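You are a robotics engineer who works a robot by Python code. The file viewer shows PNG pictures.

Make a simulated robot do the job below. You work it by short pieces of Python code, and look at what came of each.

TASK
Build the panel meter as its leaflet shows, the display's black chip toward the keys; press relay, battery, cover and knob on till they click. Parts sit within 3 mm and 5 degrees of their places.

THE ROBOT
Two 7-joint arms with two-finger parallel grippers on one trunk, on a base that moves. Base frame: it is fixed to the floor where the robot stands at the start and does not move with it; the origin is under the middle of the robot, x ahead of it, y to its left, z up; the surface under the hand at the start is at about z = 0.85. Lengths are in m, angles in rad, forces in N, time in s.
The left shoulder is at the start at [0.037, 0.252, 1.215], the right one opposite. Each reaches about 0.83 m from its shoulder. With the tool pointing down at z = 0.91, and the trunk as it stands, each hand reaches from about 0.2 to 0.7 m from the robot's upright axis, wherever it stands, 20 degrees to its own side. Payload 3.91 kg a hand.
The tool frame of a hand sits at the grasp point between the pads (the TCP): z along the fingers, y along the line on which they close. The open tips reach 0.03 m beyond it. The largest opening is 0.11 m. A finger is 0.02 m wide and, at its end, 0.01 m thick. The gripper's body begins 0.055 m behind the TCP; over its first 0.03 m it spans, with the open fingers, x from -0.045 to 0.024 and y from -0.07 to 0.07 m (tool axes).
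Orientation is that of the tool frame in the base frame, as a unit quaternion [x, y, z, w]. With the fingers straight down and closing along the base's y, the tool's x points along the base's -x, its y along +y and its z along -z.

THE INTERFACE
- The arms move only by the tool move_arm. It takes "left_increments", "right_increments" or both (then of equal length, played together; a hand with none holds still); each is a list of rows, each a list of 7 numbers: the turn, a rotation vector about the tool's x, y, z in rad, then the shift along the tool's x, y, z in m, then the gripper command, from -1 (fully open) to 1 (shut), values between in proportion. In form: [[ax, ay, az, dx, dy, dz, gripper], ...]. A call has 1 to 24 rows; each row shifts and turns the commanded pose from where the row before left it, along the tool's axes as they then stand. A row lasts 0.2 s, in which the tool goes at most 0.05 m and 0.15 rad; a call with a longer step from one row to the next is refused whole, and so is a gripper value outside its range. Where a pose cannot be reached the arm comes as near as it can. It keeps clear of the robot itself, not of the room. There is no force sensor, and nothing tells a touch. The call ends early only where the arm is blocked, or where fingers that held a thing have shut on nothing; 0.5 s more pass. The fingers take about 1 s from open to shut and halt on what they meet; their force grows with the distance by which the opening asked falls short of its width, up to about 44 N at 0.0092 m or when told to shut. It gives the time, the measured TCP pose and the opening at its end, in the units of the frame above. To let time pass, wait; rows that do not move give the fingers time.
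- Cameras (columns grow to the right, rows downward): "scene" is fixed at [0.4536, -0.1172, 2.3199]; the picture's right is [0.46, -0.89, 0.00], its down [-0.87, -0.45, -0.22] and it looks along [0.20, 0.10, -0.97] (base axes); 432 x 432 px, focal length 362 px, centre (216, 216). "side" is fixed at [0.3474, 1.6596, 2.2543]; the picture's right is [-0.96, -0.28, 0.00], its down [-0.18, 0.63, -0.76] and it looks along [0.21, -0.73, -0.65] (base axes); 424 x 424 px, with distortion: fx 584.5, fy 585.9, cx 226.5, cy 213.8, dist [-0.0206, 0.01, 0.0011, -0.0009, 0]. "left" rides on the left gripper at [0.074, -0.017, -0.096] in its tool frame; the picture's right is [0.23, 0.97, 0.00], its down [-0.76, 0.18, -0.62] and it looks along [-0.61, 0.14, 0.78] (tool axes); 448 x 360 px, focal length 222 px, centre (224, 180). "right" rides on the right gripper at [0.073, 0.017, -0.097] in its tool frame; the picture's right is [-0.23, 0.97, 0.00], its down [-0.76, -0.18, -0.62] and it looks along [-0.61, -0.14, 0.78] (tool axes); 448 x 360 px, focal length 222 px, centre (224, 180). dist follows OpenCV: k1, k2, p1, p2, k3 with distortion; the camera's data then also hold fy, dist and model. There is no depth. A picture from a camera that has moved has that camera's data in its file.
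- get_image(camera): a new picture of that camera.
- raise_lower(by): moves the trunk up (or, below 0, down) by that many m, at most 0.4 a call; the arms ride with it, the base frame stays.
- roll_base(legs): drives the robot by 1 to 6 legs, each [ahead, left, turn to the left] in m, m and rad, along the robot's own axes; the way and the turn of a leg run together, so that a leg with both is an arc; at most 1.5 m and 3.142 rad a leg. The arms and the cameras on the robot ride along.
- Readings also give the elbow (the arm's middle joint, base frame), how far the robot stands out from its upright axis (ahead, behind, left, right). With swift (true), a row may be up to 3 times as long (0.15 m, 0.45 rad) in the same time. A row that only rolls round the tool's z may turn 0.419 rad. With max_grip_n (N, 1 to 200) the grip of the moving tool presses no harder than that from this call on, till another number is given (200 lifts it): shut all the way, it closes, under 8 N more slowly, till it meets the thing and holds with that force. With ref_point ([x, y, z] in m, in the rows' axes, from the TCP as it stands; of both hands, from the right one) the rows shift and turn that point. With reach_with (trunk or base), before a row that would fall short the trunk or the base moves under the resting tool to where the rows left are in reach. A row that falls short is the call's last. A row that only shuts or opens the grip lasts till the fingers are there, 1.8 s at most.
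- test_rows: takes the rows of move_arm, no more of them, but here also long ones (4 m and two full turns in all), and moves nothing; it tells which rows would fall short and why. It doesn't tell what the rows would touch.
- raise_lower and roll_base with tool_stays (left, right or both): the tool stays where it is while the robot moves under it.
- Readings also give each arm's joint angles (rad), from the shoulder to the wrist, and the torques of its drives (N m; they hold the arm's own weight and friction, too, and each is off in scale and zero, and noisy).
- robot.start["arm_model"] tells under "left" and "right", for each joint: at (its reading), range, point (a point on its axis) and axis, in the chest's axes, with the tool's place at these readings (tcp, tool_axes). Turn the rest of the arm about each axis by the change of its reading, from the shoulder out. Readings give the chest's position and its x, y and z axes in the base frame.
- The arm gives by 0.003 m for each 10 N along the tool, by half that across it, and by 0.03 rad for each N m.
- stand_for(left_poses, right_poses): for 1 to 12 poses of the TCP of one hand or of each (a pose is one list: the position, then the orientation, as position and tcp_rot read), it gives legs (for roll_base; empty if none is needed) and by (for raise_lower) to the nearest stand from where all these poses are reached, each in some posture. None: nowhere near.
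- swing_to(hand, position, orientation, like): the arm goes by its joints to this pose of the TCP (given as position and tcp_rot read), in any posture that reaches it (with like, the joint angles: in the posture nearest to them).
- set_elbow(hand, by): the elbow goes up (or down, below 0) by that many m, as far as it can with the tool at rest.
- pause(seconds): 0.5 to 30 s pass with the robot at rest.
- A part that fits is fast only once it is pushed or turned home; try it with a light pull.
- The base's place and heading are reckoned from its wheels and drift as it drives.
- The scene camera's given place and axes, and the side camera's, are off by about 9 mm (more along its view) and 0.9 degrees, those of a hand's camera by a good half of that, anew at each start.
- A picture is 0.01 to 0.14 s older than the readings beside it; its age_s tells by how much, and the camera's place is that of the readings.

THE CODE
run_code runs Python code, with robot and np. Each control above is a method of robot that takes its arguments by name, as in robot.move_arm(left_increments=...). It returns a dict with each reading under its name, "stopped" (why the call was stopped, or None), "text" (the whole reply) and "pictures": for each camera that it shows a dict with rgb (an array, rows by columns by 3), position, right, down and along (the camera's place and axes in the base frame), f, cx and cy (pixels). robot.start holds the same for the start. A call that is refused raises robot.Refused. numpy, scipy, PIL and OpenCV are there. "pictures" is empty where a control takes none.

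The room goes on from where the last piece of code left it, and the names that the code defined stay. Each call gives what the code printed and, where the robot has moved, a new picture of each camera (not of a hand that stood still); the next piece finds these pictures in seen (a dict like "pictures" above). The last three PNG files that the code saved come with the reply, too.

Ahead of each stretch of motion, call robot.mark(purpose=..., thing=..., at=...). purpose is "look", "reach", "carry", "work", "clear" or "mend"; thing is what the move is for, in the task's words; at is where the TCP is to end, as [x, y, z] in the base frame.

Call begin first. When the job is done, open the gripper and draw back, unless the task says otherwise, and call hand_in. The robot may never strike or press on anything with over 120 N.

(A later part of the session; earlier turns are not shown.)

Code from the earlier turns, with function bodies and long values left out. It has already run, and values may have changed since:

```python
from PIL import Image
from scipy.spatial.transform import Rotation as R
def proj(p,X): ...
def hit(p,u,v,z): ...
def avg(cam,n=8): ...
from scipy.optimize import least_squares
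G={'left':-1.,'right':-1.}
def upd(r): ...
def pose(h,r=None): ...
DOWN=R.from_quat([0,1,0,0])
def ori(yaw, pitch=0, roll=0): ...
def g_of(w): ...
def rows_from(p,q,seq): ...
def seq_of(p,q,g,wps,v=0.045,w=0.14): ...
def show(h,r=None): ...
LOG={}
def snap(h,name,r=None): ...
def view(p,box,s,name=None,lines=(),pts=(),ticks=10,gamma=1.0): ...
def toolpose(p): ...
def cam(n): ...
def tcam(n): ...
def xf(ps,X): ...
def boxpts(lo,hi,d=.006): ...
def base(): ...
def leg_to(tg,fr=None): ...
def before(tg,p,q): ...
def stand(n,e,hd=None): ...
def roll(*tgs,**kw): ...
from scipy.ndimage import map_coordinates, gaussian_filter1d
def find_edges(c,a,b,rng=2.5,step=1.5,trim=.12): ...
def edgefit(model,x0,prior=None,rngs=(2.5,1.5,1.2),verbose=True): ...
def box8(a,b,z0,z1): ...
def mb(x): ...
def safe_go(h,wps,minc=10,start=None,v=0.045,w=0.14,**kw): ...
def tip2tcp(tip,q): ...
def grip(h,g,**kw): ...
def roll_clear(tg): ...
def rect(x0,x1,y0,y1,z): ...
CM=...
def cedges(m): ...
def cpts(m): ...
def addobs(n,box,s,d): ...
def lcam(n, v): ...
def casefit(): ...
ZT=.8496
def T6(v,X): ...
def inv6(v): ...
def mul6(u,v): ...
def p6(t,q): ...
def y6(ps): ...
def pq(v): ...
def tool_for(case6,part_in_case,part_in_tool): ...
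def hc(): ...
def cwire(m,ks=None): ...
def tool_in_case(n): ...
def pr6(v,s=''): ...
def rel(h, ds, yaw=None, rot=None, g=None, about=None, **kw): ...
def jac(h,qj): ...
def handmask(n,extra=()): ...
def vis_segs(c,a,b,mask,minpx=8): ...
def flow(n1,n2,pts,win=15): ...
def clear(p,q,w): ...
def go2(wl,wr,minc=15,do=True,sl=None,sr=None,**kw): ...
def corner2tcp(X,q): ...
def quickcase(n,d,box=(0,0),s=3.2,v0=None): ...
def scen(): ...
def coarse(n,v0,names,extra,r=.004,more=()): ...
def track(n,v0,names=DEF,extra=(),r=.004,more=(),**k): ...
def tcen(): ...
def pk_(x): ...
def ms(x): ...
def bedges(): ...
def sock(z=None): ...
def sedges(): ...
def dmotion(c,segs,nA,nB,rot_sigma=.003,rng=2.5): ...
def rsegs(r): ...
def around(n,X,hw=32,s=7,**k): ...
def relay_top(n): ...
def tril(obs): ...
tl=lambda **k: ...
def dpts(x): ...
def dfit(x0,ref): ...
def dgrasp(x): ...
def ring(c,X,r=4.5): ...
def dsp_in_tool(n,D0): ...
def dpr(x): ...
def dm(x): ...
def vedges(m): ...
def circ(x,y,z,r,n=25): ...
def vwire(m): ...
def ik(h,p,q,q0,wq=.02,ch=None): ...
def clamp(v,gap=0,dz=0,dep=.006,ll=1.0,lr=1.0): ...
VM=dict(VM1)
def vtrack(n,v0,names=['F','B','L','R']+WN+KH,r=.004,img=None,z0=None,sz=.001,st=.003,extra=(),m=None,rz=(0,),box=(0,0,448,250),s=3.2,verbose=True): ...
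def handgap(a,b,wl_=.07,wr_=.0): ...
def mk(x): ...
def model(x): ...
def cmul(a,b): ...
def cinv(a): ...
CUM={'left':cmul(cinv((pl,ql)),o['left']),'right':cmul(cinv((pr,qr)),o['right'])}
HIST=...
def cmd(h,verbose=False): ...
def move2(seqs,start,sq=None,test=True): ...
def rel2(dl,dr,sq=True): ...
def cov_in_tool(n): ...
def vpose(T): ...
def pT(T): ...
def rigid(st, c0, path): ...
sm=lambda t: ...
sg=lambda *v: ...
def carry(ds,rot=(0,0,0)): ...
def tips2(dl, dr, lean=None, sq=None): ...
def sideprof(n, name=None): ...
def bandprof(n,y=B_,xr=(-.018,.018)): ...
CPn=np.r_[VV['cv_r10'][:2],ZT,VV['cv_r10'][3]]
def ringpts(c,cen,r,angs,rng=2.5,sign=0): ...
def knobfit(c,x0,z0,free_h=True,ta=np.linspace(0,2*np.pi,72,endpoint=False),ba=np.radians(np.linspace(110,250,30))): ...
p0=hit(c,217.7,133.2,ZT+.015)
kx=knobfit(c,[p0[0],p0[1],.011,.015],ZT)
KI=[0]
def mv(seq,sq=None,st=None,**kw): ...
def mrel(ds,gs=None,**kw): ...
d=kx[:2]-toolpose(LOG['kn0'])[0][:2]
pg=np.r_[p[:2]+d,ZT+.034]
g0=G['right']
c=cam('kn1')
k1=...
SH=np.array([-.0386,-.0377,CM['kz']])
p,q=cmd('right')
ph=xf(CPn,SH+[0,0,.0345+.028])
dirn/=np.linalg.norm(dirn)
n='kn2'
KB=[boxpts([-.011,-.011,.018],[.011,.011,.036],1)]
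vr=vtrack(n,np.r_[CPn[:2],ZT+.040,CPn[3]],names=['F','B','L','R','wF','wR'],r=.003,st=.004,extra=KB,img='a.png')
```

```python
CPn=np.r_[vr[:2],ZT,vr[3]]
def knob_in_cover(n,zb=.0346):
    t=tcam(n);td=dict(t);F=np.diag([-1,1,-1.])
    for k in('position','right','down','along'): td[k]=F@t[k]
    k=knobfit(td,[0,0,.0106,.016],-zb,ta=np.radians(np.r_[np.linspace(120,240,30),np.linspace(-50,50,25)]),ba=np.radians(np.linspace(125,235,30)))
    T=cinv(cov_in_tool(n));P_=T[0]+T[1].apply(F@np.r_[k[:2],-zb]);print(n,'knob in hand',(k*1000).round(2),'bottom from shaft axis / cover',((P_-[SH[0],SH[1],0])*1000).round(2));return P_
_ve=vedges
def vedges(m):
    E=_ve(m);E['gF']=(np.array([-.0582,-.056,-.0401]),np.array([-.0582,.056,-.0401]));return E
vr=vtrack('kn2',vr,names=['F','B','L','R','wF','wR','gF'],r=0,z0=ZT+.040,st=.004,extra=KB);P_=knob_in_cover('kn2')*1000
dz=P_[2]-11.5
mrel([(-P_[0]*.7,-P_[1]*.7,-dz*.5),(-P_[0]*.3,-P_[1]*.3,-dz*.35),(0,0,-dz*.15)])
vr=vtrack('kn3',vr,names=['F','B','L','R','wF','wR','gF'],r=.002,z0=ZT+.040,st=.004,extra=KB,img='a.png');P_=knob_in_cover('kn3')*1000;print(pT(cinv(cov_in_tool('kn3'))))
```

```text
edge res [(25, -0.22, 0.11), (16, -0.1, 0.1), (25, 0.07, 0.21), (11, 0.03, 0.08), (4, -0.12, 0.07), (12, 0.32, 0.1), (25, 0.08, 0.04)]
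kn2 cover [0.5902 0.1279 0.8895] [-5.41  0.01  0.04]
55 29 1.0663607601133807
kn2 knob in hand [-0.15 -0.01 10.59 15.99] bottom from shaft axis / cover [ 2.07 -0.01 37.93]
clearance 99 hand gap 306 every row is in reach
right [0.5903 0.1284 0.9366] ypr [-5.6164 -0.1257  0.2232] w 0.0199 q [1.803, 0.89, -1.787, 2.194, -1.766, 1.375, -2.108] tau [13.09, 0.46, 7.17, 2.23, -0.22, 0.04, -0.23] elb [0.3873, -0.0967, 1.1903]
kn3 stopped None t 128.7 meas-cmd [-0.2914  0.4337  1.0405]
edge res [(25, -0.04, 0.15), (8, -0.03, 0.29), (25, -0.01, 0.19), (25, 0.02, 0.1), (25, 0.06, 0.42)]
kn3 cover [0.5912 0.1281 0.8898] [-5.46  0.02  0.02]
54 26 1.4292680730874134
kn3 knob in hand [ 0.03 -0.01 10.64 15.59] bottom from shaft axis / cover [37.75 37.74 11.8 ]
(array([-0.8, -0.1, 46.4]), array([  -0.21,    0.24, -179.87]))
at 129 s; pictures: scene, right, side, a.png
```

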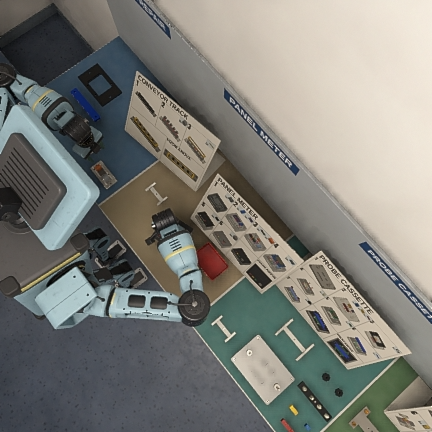

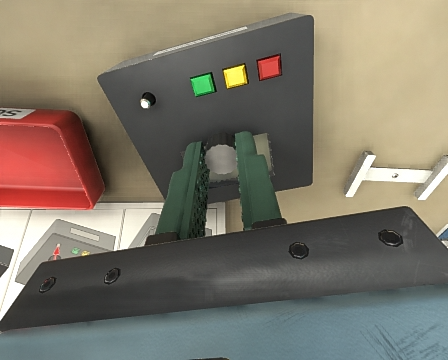

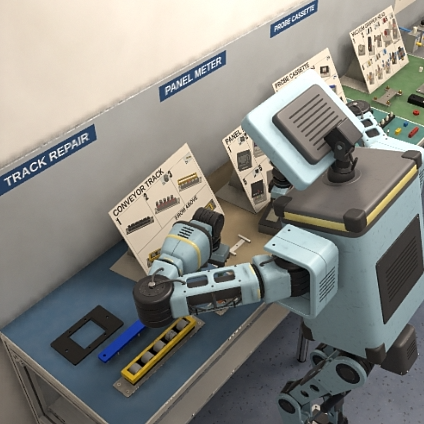

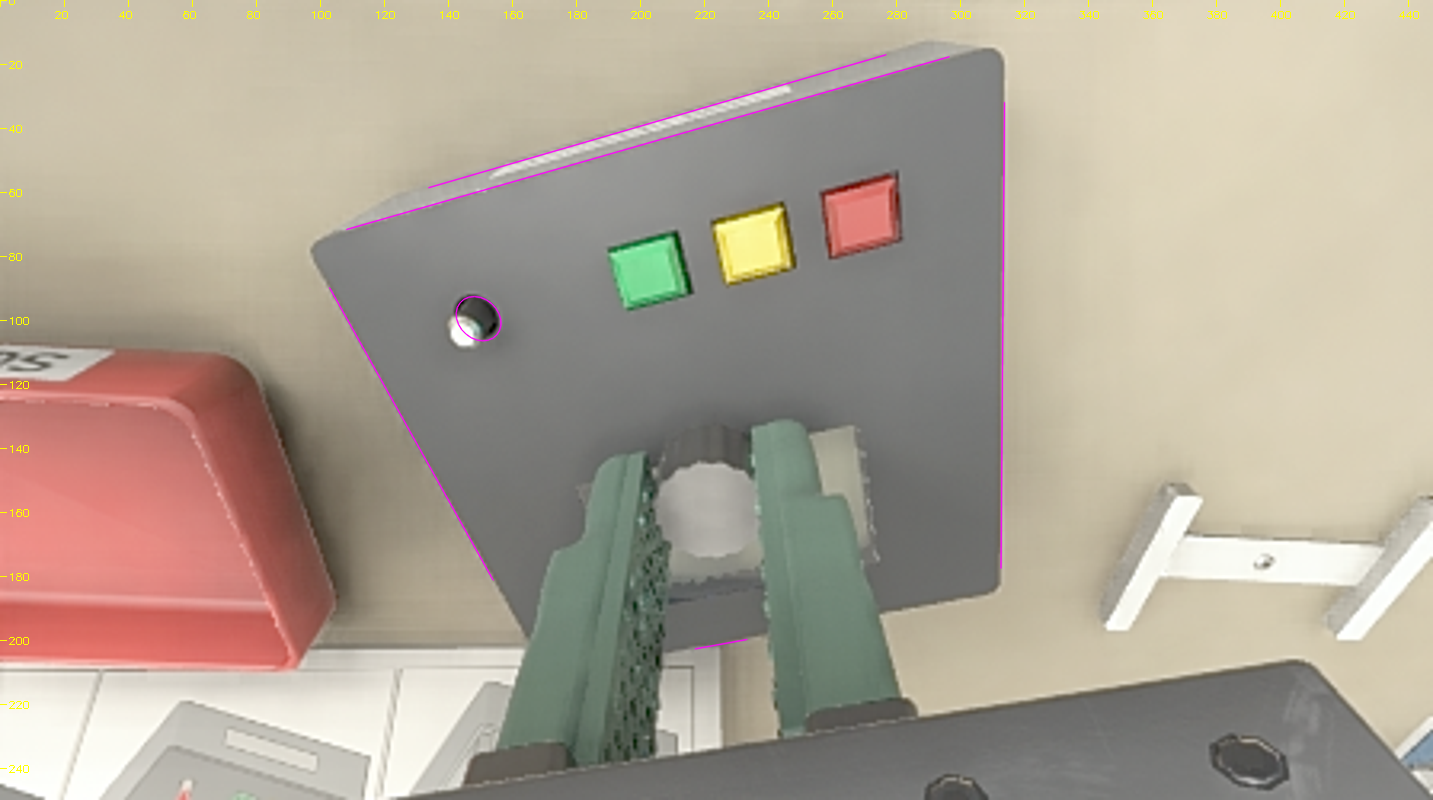

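```python
off=lambda n:(knob_in_cover(n)-[SH[0],SH[1],0])*1000
e=off('kn3');print(e)
robot.mark(purpose='mend',thing='knob',at=[float(v) for v in xf(CPn,[SH[0],SH[1],.086])])
mrel([(-e[0]*.4,-e[1]*.4,2.5),(-e[0]*.45,-e[1]*.45,0),(-e[0]*.15,-e[1]*.15,-2.5)])
vr=vtrack('kn4',vr,names=['F','B','L','R','wF','wR','gF'],r=.002,z0=ZT+.040,st=.004,extra=KB,img='a.png');e=off('kn4');print(pT(cinv(cov_in_tool('kn4'))))
```

```text
54 26 1.4292680730874134
kn3 knob in hand [ 0.03 -0.01 10.64 15.59] bottom from shaft axis / cover [37.75 37.74 11.8 ]
[37.7499 37.7443 11.7984]
clearance 110 hand gap 323 every row is in reach
right [0.5492 0.0927 0.9349] ypr [-5.6164 -0.1257  0.2232] w 0.0199 q [1.796, 1.072, -1.801, 2.292, -1.798, 1.37, -2.189] tau [10.51, -0.48, 6.28, 2.4, -0.23, -0.03, -0.22] elb [0.3318, -0.1154, 1.1928]
kn4 stopped None t 129.6 meas-cmd [-0.3606 -0.4195  0.0195]
edge res [(25, -0.25, 0.11), (25, 0.13, 0.19), (6, -0.2, 0.17), (15, 0.34, 0.1), (25, 0.06, 0.09)]
kn4 cover [0.5902 0.1272 0.8888] [-5.44 -0.01  0.23]
55 30 1.1544018857687803
kn4 knob in hand [ 0.02 -0.09 10.64 15.69] bottom from shaft axis / cover [ 0.46 -0.15 11.48]
(array([-38. , -37.9,  46.1]), array([  -0.22,    0.15, -179.68]))
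at 130 s; pictures: scene, right, side, a.png
```

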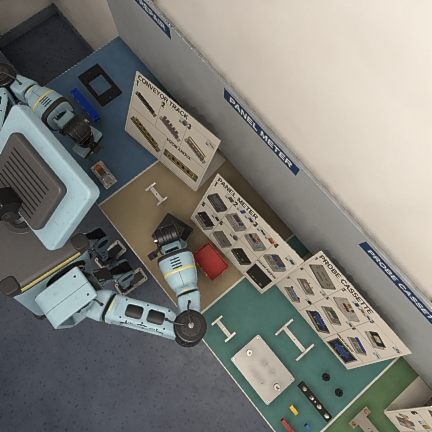

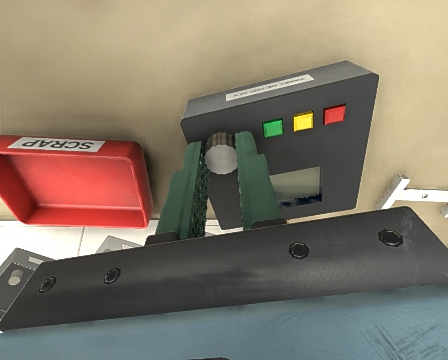

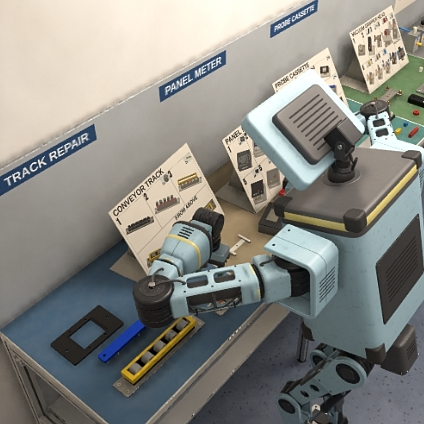

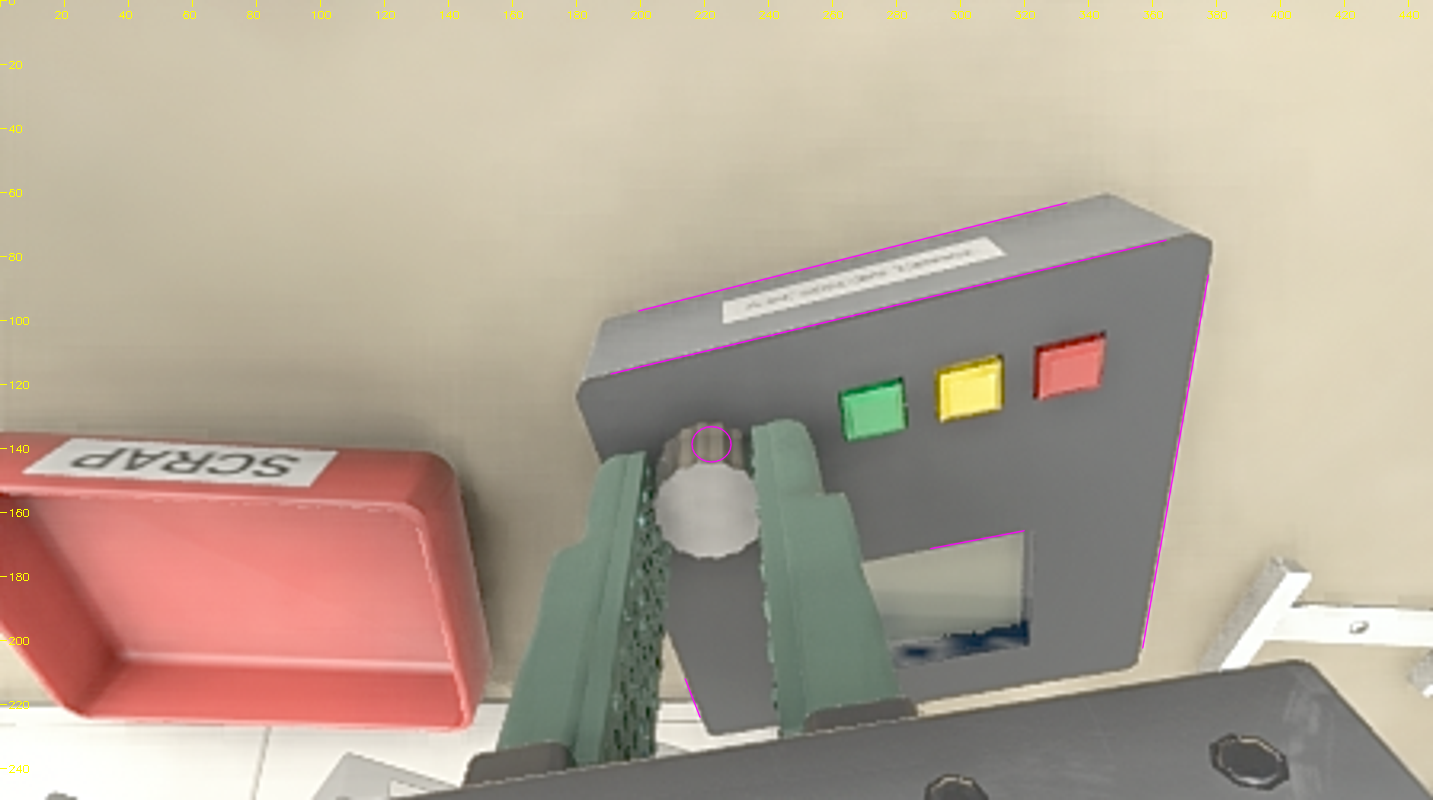

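```python
robot.mark(purpose='work',thing='knob',at=[float(v) for v in xf(CPn,[SH[0],SH[1],.076])])
mrel([(-.2,.05,-2.5),(0,0,-2.5),(0,0,-2.5),(0,0,-2)],sq=np.array([0,0,1.]))
NM=['B','L','R','wF','wR','gF','uF']
for n in('kn4','kn5'):
    vr=vtrack(n,vr,names=NM,r=.002,z0=ZT+.040,st=.004,extra=KB);e=off(n);print(pT(cinv(cov_in_tool(n))))
Image.fromarray(np.hstack([view(cam(n),(165,90,295,190),5.5,None,gamma=.6) for n in('kn4','kn5')])).save('a.png')
```

```text
clearance 119 hand gap 349 every row is in reach
right [0.5479 0.0946 0.9264] ypr [-5.6164 -0.1257  0.2232] w 0.0199 q [1.777, 1.068, -1.81, 2.285, -1.82, 1.358, -2.187] tau [12.03, -0.65, 6.29, 1.93, -0.13, -0.1, -0.23] elb [0.3304, -0.1088, 1.1873]
kn5 stopped None t 130.7 meas-cmd [-0.6396  0.1344  0.8001]
edge res [(25, 0.0, 0.14), (3, -0.01, 0.0), (5, 0.01, 0.12), (14, 0.01, 0.12), (25, -0.18, 0.12), (25, 0.15, 0.11)]
kn4 cover [0.5924 0.1271 0.89  ] [-5.41 -0.04 -0.47]
55 30 1.1544018857687803
kn4 knob in hand [ 0.02 -0.09 10.64 15.69] bottom from shaft axis / cover [-0.22 -0.12 11.18]
(array([-39.1, -37.8,  45.8]), array([ -0.25,   0.19, 179.62]))
edge res [(25, -0.0, 0.13), (14, -0.01, 0.09), (25, -0.16, 0.12), (25, 0.14, 0.11)]
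kn5 cover [0.5923 0.1276 0.89  ] [-5.37 -0.04 -0.48]
55 27 1.1151288930371133
kn5 knob in hand [ 0.33 -0.16 10.7  15.21] bottom from shaft axis / cover [-0.33 -0.11  2.49]
(array([-39.5, -37.8,  37.1]), array([ -0.23,   0.17, 179.63]))
at 131 s; pictures: scene, right, side, a.png
```

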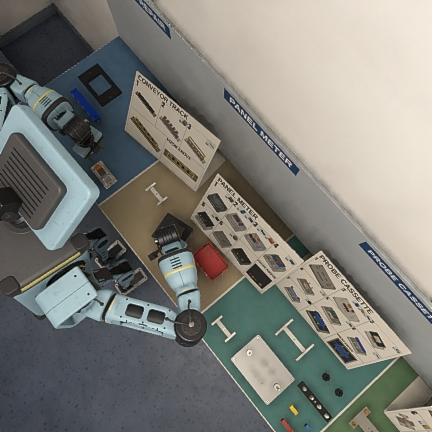

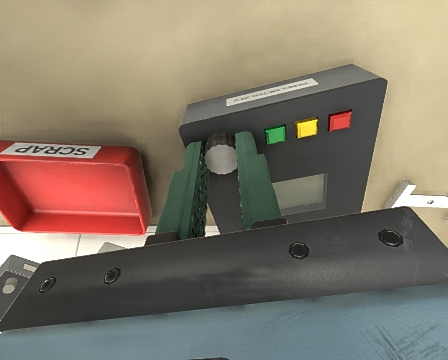

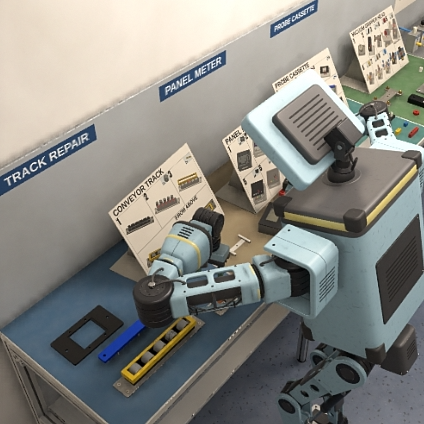

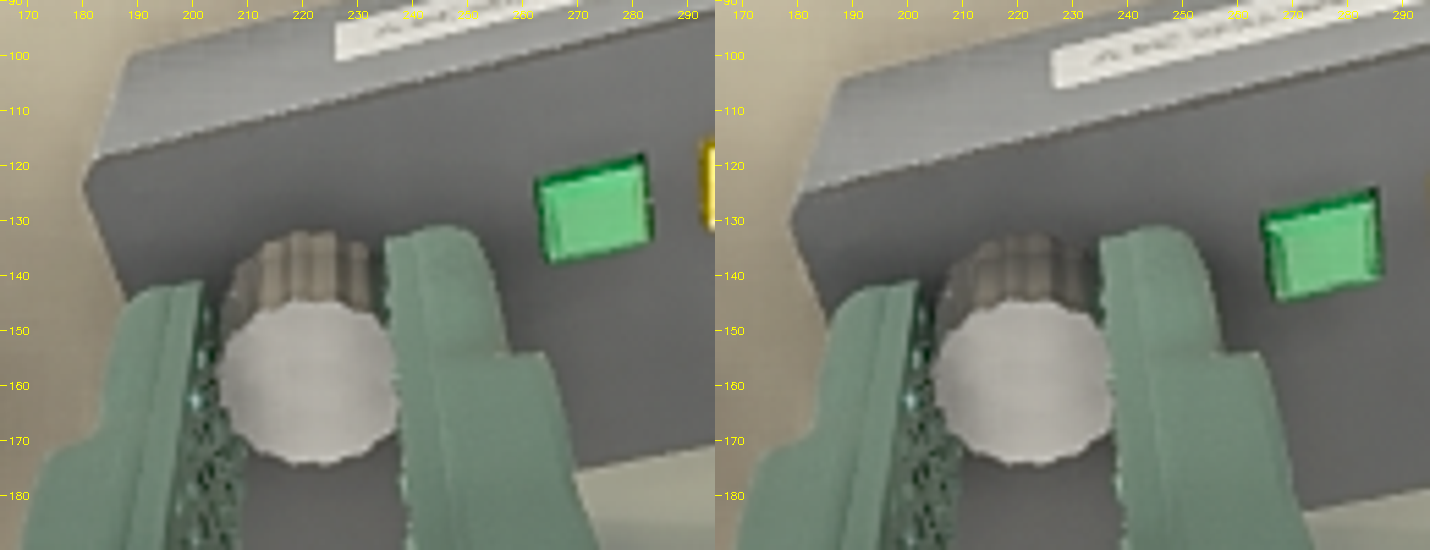

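```python
mrel([(.1,0,-2.5),(0,0,-2.5),(0,0,-2),(0,0,-2),(0,0,0)],sq=np.array([0,0,1.]))
n='kn6';vr=vtrack(n,vr,names=NM,r=.002,z0=ZT+.040,st=.004,extra=KB);e=off(n);print(pT(cinv(cov_in_tool(n))))
Image.fromarray(np.hstack([view(cam(n),(165,90,295,190),5.5,None,gamma=.6) for n in('kn5','kn6')])).save('a.png')
```

```text
clearance 116 hand gap 351 every row is in reach
right [0.5496 0.0928 0.9242] ypr [-5.5017 -0.      0.    ] w 0.0201 q [1.77, 1.065, -1.81, 2.279, -1.829, 1.354, -2.189] tau [6.27, -1.21, 2.92, 0.98, -0.46, -0.61, -0.1] elb [0.3323, -0.1116, 1.1853]
kn6 stopped None t 131.9 meas-cmd [-0.1235 -0.1814  7.2542]
edge res [(25, -0.01, 0.14), (15, -0.03, 0.11), (25, -0.13, 0.11), (25, 0.13, 0.1)]
kn6 cover [0.5925 0.127  0.8896] [-5.42 -0.03 -0.51]
55 24 1.537761612849771
kn6 knob in hand [ 0.54 -0.17 10.75 15.84] bottom from shaft axis / cover [0.44 0.06 0.41]
(array([-39. , -37.5,  35. ]), array([ -0.13,   0.05, 179.5 ]))
at 132 s; pictures: scene, side, a.png
```

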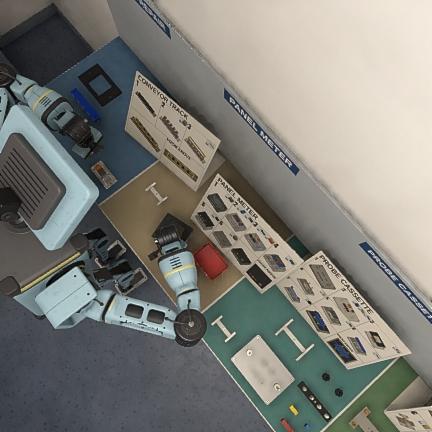

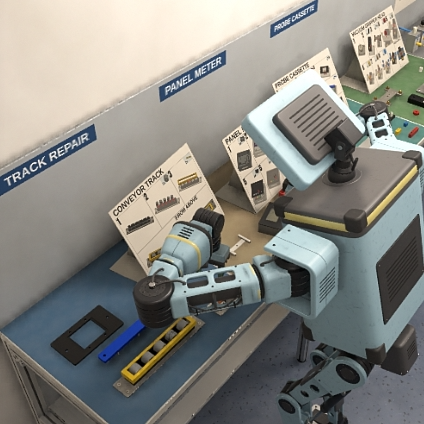

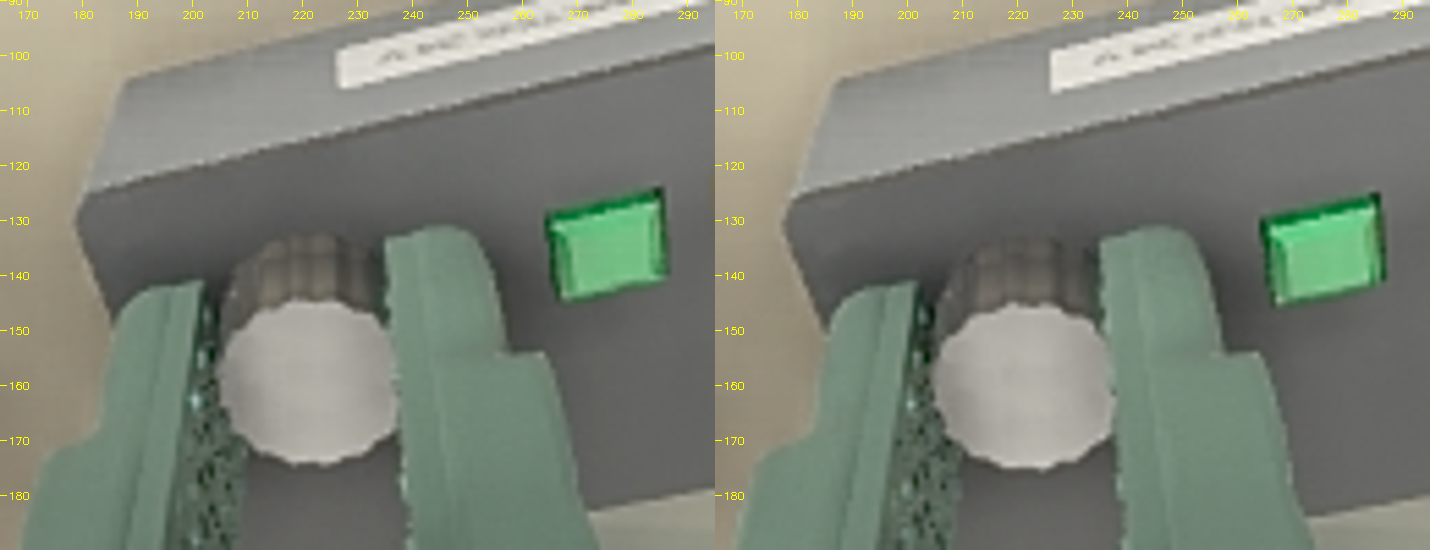

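```python
mrel([(0,0,4),(0,0,3.5),(0,0,2.5)],sq=np.array([0,0,1.]))
n='kn7';vr=vtrack(n,vr,names=NM,r=.002,z0=ZT+.040,sz=.003,st=.02,extra=KB);e=off(n);print(pT(cinv(cov_in_tool(n))))
pts=[(180,127),(227,103),(275,134),(340,120),(386,82),(222,146),(222,173),(138,150),(405,185)]
for a,b in(('kn5','kn6'),('kn6','kn7'),('kn5','kn7')): print(a,b,flow(a,b,pts).tolist())
Image.fromarray(np.vstack([view(cam(n),(120,55,448,200),4,None,gamma=.6) for n in('kn6','kn7')])).save('a.png')
```

```text
clearance 118 hand gap 350 every row is in reach
right [0.5486 0.0936 0.9253] ypr [-5.7305 -0.3433 -0.0172] w 0.02 q [1.773, 1.066, -1.806, 2.283, -1.82, 1.363, -2.187] tau [13.08, 0.41, 6.95, 2.45, -0.16, 0.02, -0.16] elb [0.3316, -0.1144, 1.19]
kn7 stopped None t 132.9 meas-cmd [-0.0116  0.2516 -1.5884]
edge res [(25, -0.0, 0.11), (14, 0.0, 0.11), (25, -0.05, 0.12), (25, 0.04, 0.11)]
kn7 cover [0.5948 0.1261 0.892 ] [-5.48 -0.47 -1.55]
55 24 1.4999366441556843
kn7 knob in hand [ 0.75 -0.27 10.75 15.58] bottom from shaft axis / cover [0.59 0.29 0.66]
(array([-39.5, -36.9,  35.2]), array([ -0.2 ,  -0.3 , 178.74]))
kn5 kn6 [[-1.0199999809265137, 0.5400000214576721], [-0.5, 0.3700000047683716], [-0.12999999523162842, 0.9100000262260437], [0.10999999940395355, 1.100000023841858], [2.130000114440918, 0.5], [0.23000000417232513, 0.7699999809265137], [-0.18000000715255737, 0.9700000286102295], [-0.9800000190734863, 1.1399999856948853], [1.2000000476837158, 1.4800000190734863]]
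kn6 kn7 [[-0.23000000417232513, 0.07999999821186066], [-0.03999999910593033, -0.3700000047683716], [-0.029999999329447746, 0.07999999821186066], [0.3400000035762787, 0.05999999865889549], [0.1899999976158142, 0.07999999821186066], [-0.019999999552965164, 0.23000000417232513], [0.07999999821186066, -0.019999999552965164], [1.2899999618530273, -1.0099999904632568], [-0.5299999713897705, -0.38999998569488525]]
kn5 kn7 [[-1.2899999618530273, 0.5799999833106995], [-0.550000011920929, 0.009999999776482582], [-0.17000000178813934, 0.9900000095367432], [0.44999998807907104, 1.2000000476837158], [2.299999952316284, 0.550000011920929], [0.18000000715255737, 0.9900000095367432], [-0.10000000149011612, 0.9599999785423279], [0.18000000715255737, 0.11999999731779099], [0.7699999809265137, 1.0399999618530273]]
at 133 s; pictures: scene, side, a.png
```

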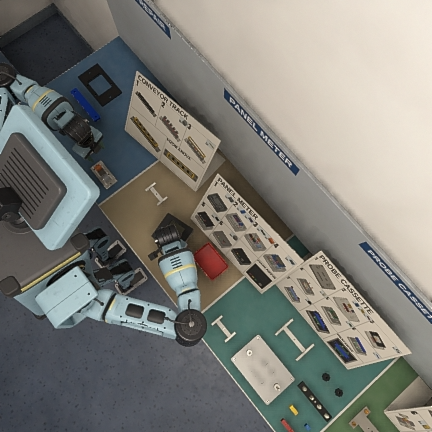

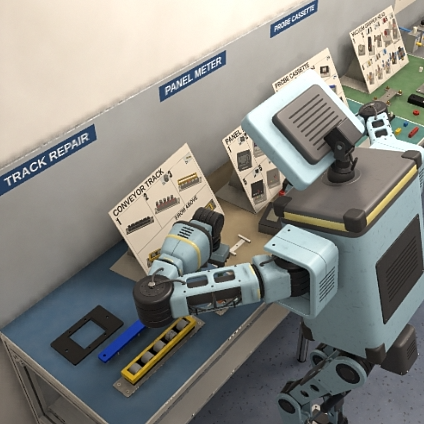

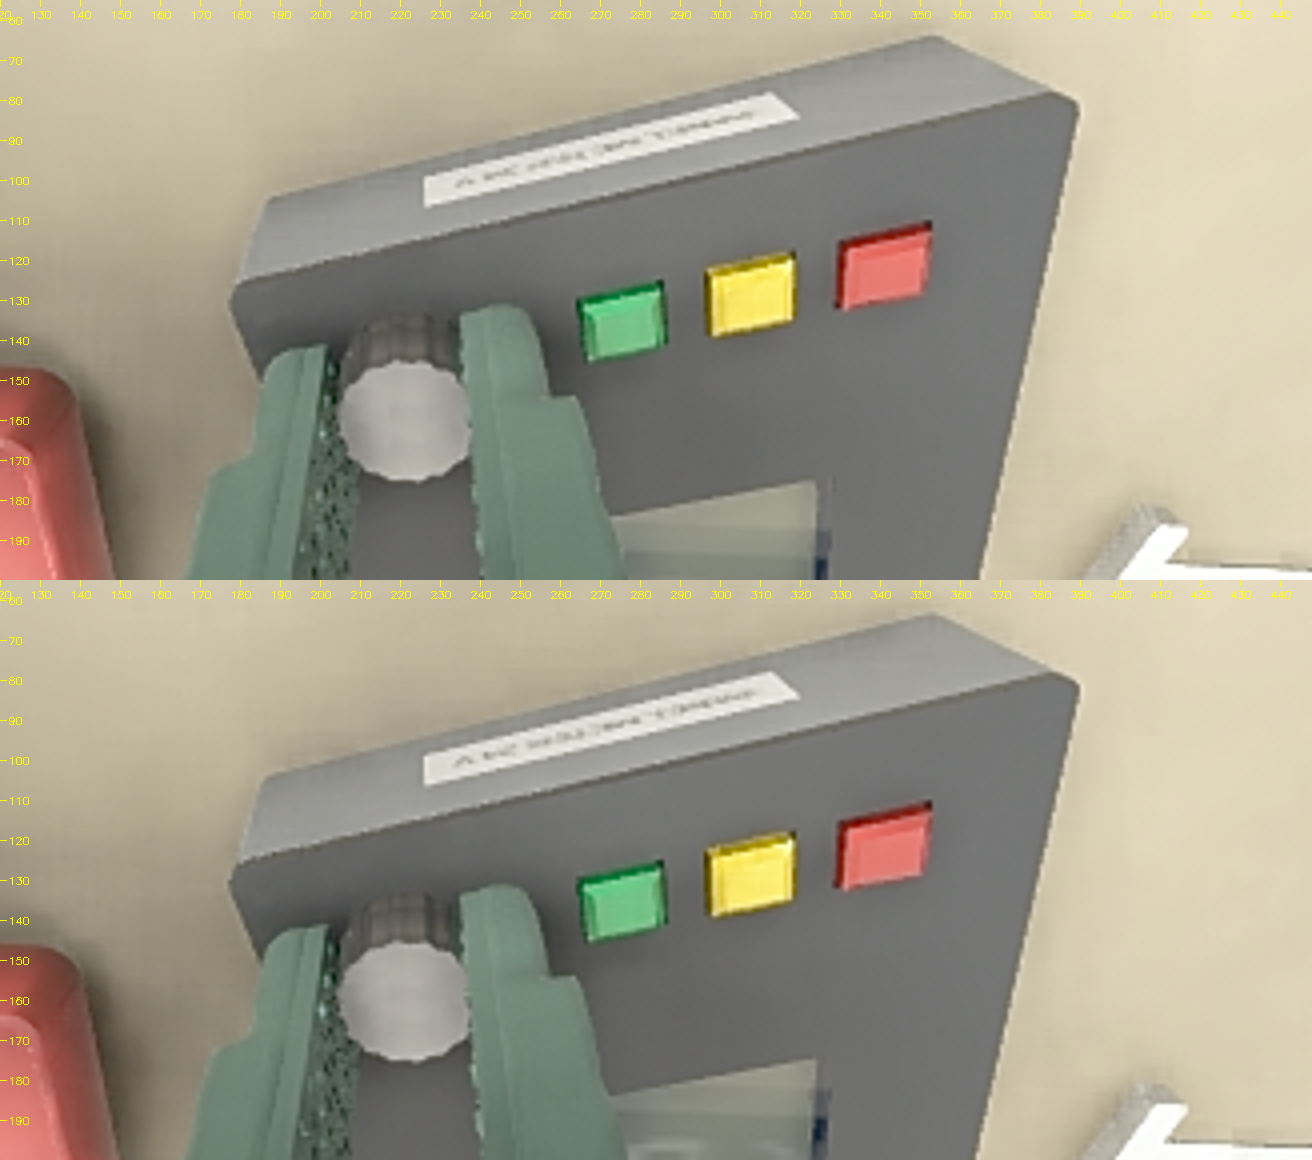

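```python
p,q=cmd('right');Q=R.from_euler('z',CPn[3]);p1=p+[0,0,-.0026];pe=xf(CPn,[-.07,-.135,.135]);qe=ori(12)
robot.mark(purpose='clear',thing='knob',at=[float(v) for v in pe])
g1=g_of(.034)
mv([(p1,q,1.),(p1,q,1.),(p1,q,g1)]+seq_of(p1,q,g1,[(p1+[0,0,.03],q,g1,1),(pe,qe,g_of(.07),4)]))
n='kn8';vr=vtrack(n,np.r_[CPn[:2],ZT+.04,CPn[3]],names=['B','L','wF','wR','gF','uF','uR'],r=.004,z0=ZT+.040,st=.004)
c=lcam(n,vr);uv=proj(c,box8(.059,.063,-.04,.016));lo=np.maximum(uv.min(0)-8,0).astype(int);hi=np.minimum(uv.max(0)+8,[448,360]).astype(int)
view(c,(*lo,*hi),7,'a.png',gamma=.6)
view(c,(*lo,*hi),7,'b.png',[circ(SH[0],SH[1],.001,.0106),circ(SH[0],SH[1],.017,.0106),rect(-VM['a'],VM['a'],-VM['b'],VM['b'],0)],gamma=.6)
```

```text
clearance 119 hand gap 348 every row is in reach
right [ 0.5076 -0.0011  0.985 ] ypr [12.2884  0.1508  0.3296] w 0.0698 q [1.888, 1.395, -1.735, 2.269, -1.656, 1.452, -2.869] tau [8.15, -0.54, 7.12, 1.6, -0.21, 0.09, -0.16] elb [0.2232, -0.1179, 1.2128]
kn8 stopped None t 135.1 meas-cmd [-0.6472 -0.6171  0.1763]
edge res [(25, 0.02, 0.05), (25, -0.18, 0.16), (25, 0.16, 0.17), (14, -0.02, 0.14)]
kn8 cover [0.5901 0.1258 0.8897] [-5.68 -0.01 -0.23]
at 135 s; pictures: scene, right, side, a.png, b.png
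```

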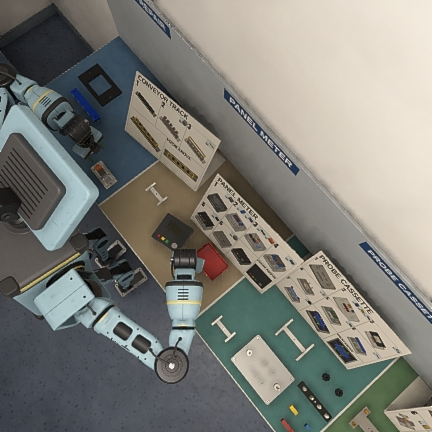

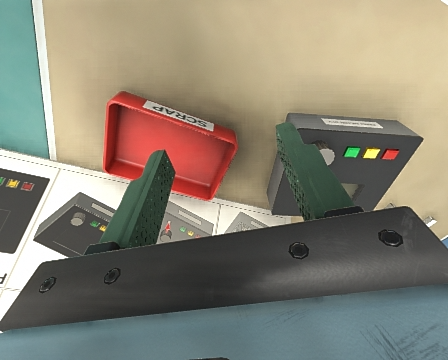

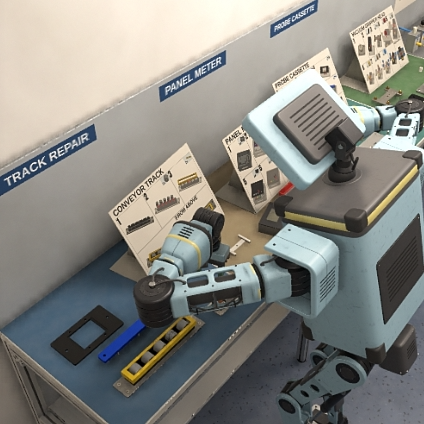

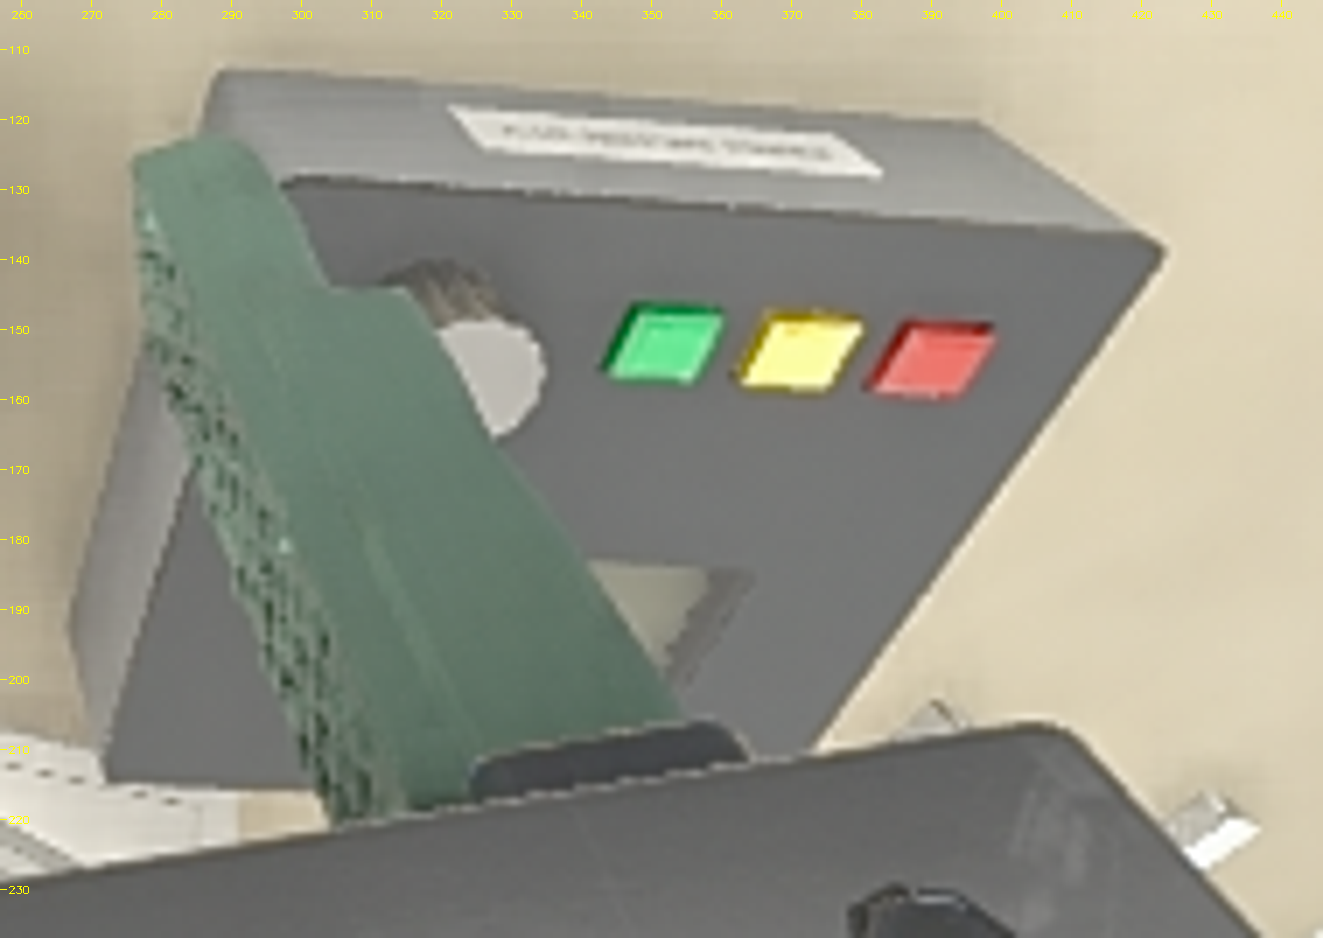

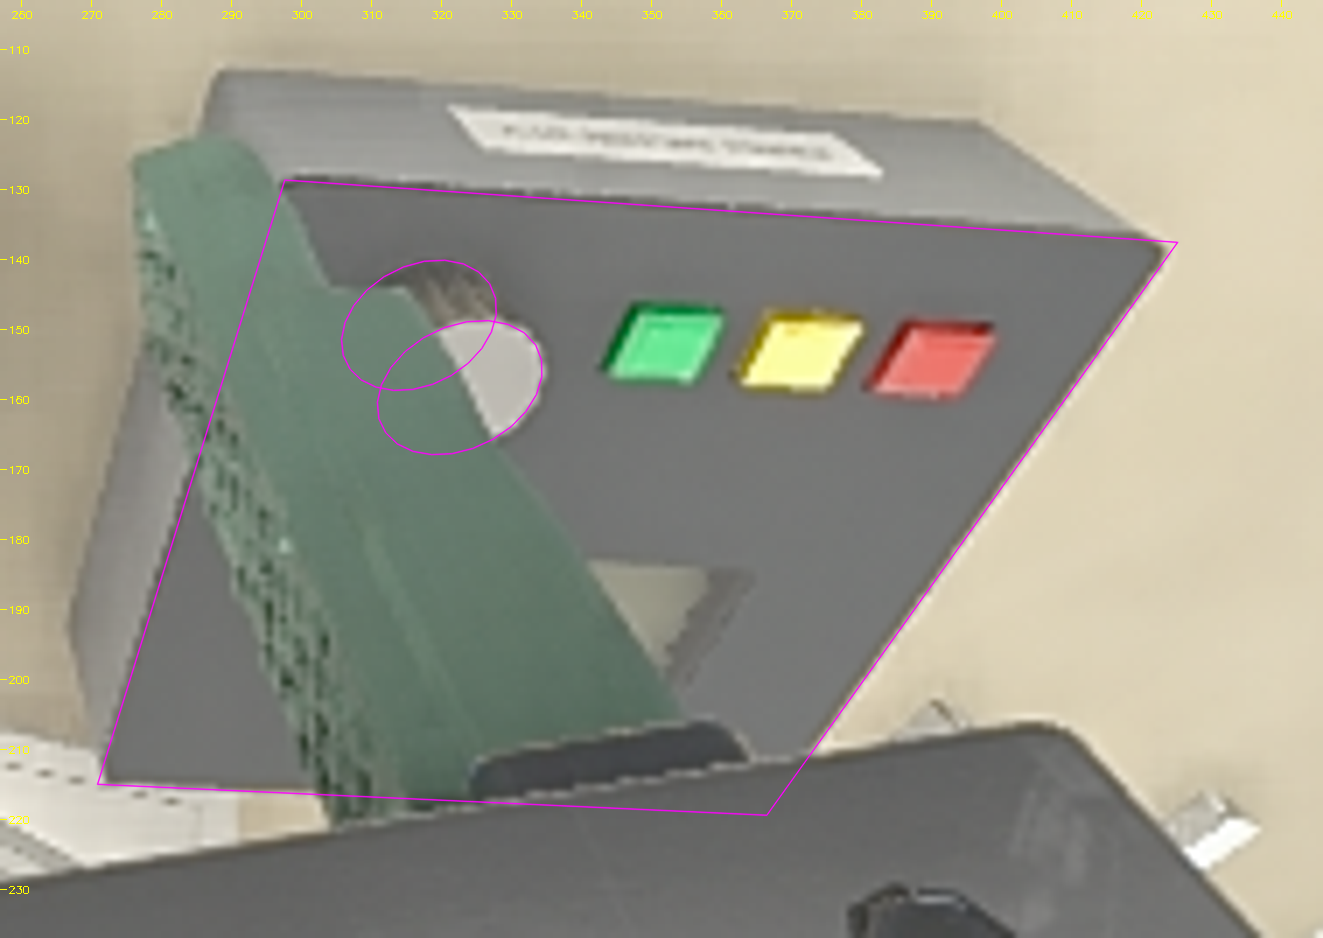

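```python
S=avg('scene');D=avg('side');S0=robot.start['pictures']['scene'];D0=robot.start['pictures']['side']
Image.fromarray(np.hstack([view(x_,(10,40,420,432),1.9,None,ticks=50) for x_ in(S0,S)])).save('a.png')
Image.fromarray(np.hstack([view(x_,(30,60,424,424),2,None,ticks=50) for x_ in(D0,D)])).save('b.png')
view(S,(140,165,300,300),8,'c.png',gamma=.8);show('left');show('right')
```

```text
left [0.7205 0.5345 0.99  ] ypr [-96.1621  -0.1706   0.1531] w 0.0596 q [1.758, 0.986, -1.571, 2.36, 1.456, -1.552, 0.091] tau [12.04, 1.01, 7.93, 0.3, -0.18, 0.14, 0.15] elb [0.7527, 0.843, 1.1912]
right [ 0.5076 -0.0011  0.985 ] ypr [12.2884  0.1508  0.3296] w 0.0698 q [1.888, 1.395, -1.735, 2.269, -1.656, 1.452, -2.869] tau [8.15, -0.54, 7.12, 1.6, -0.21, 0.09, -0.16] elb [0.2232, -0.1179, 1.2128]
at 135 s; pictures: a.png, b.png, c.png
```

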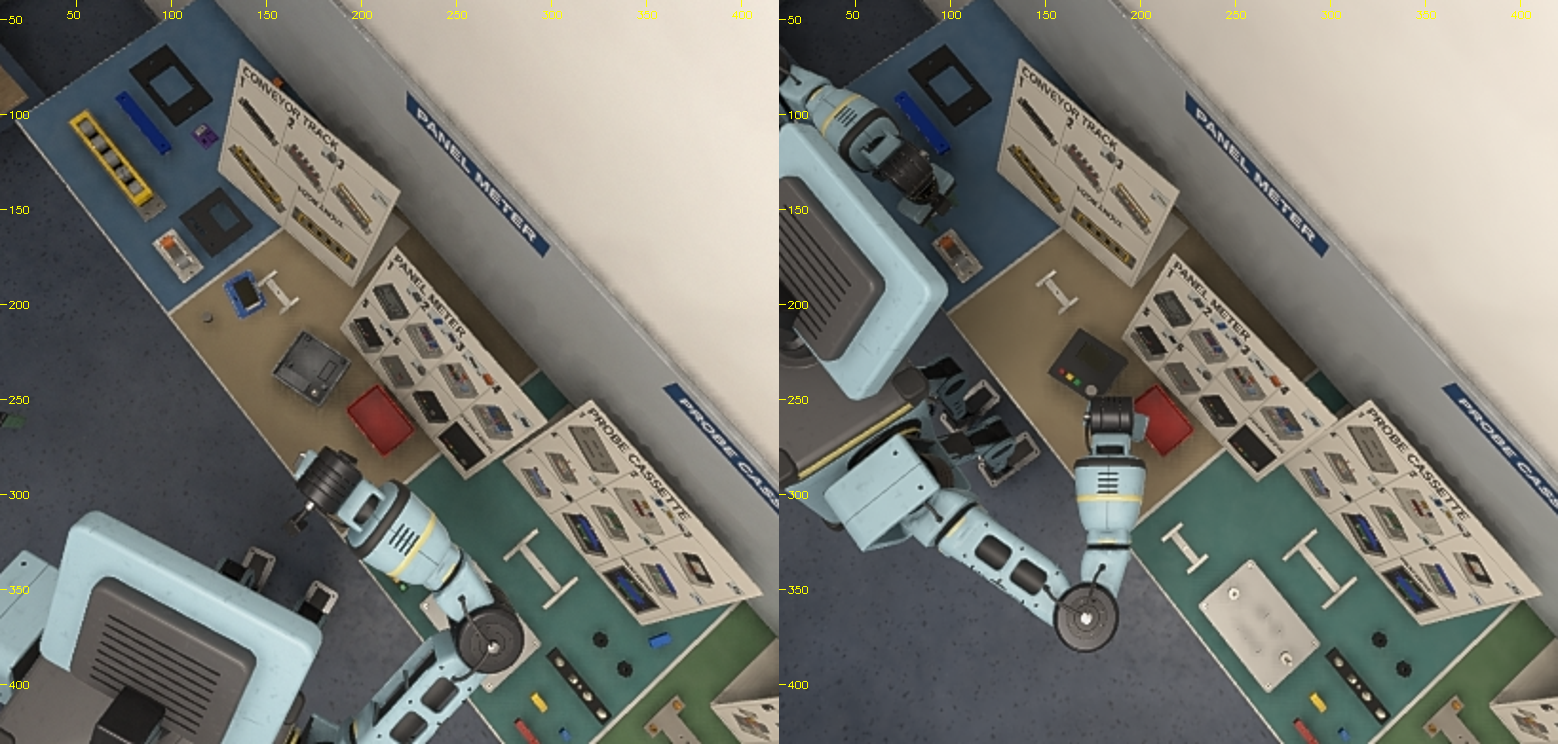

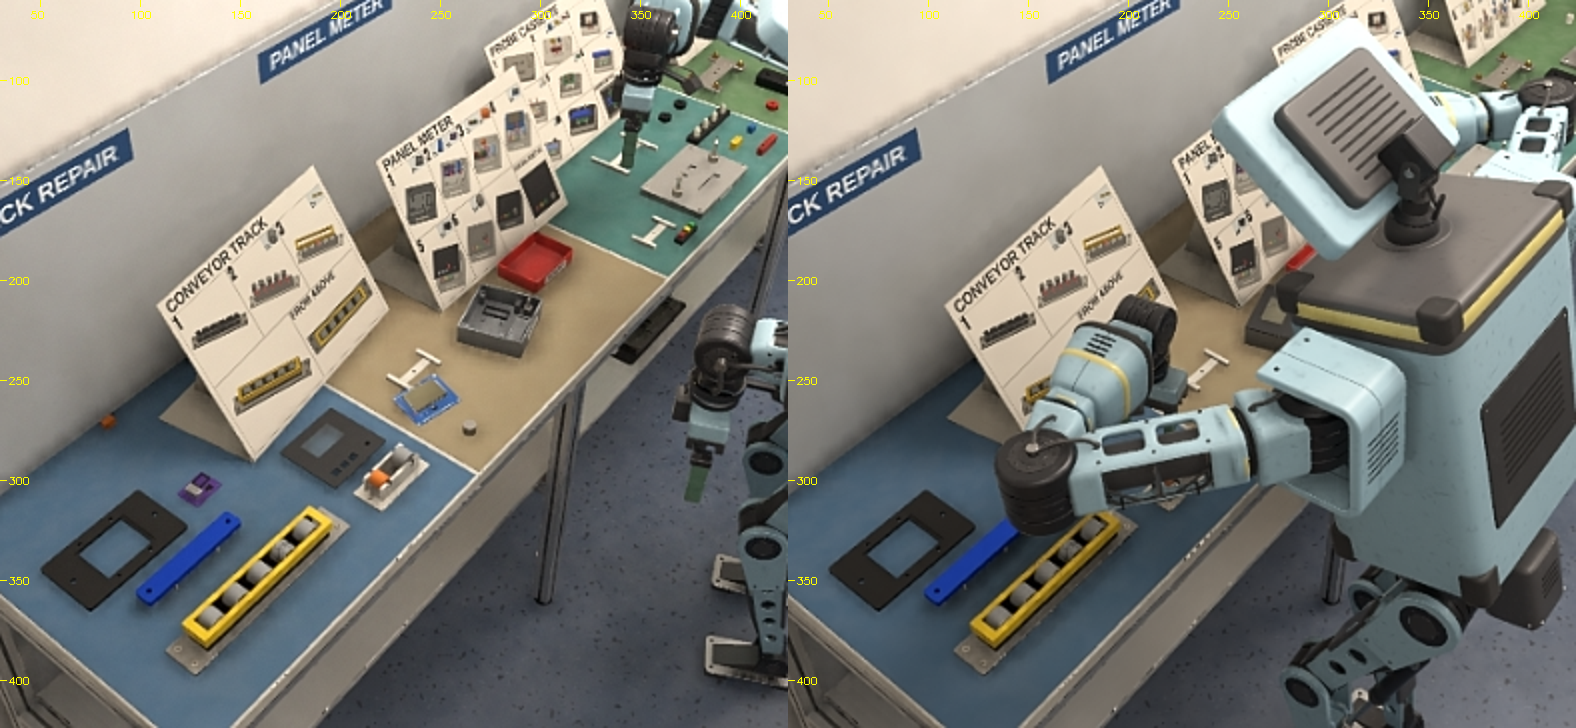

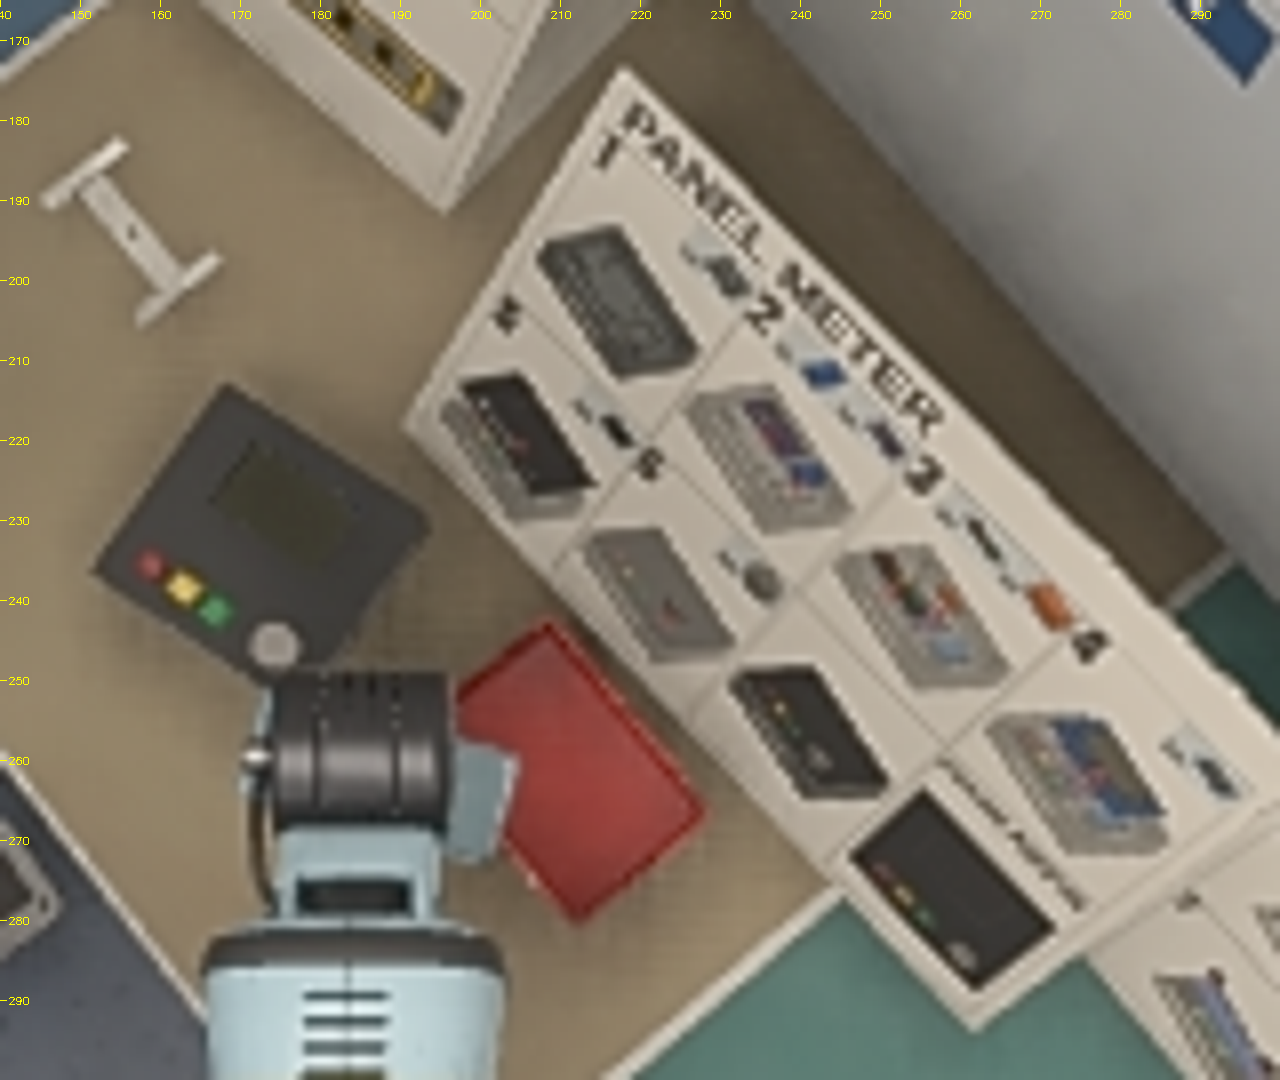

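Request:
hand_in()

```text
Handed in.
```

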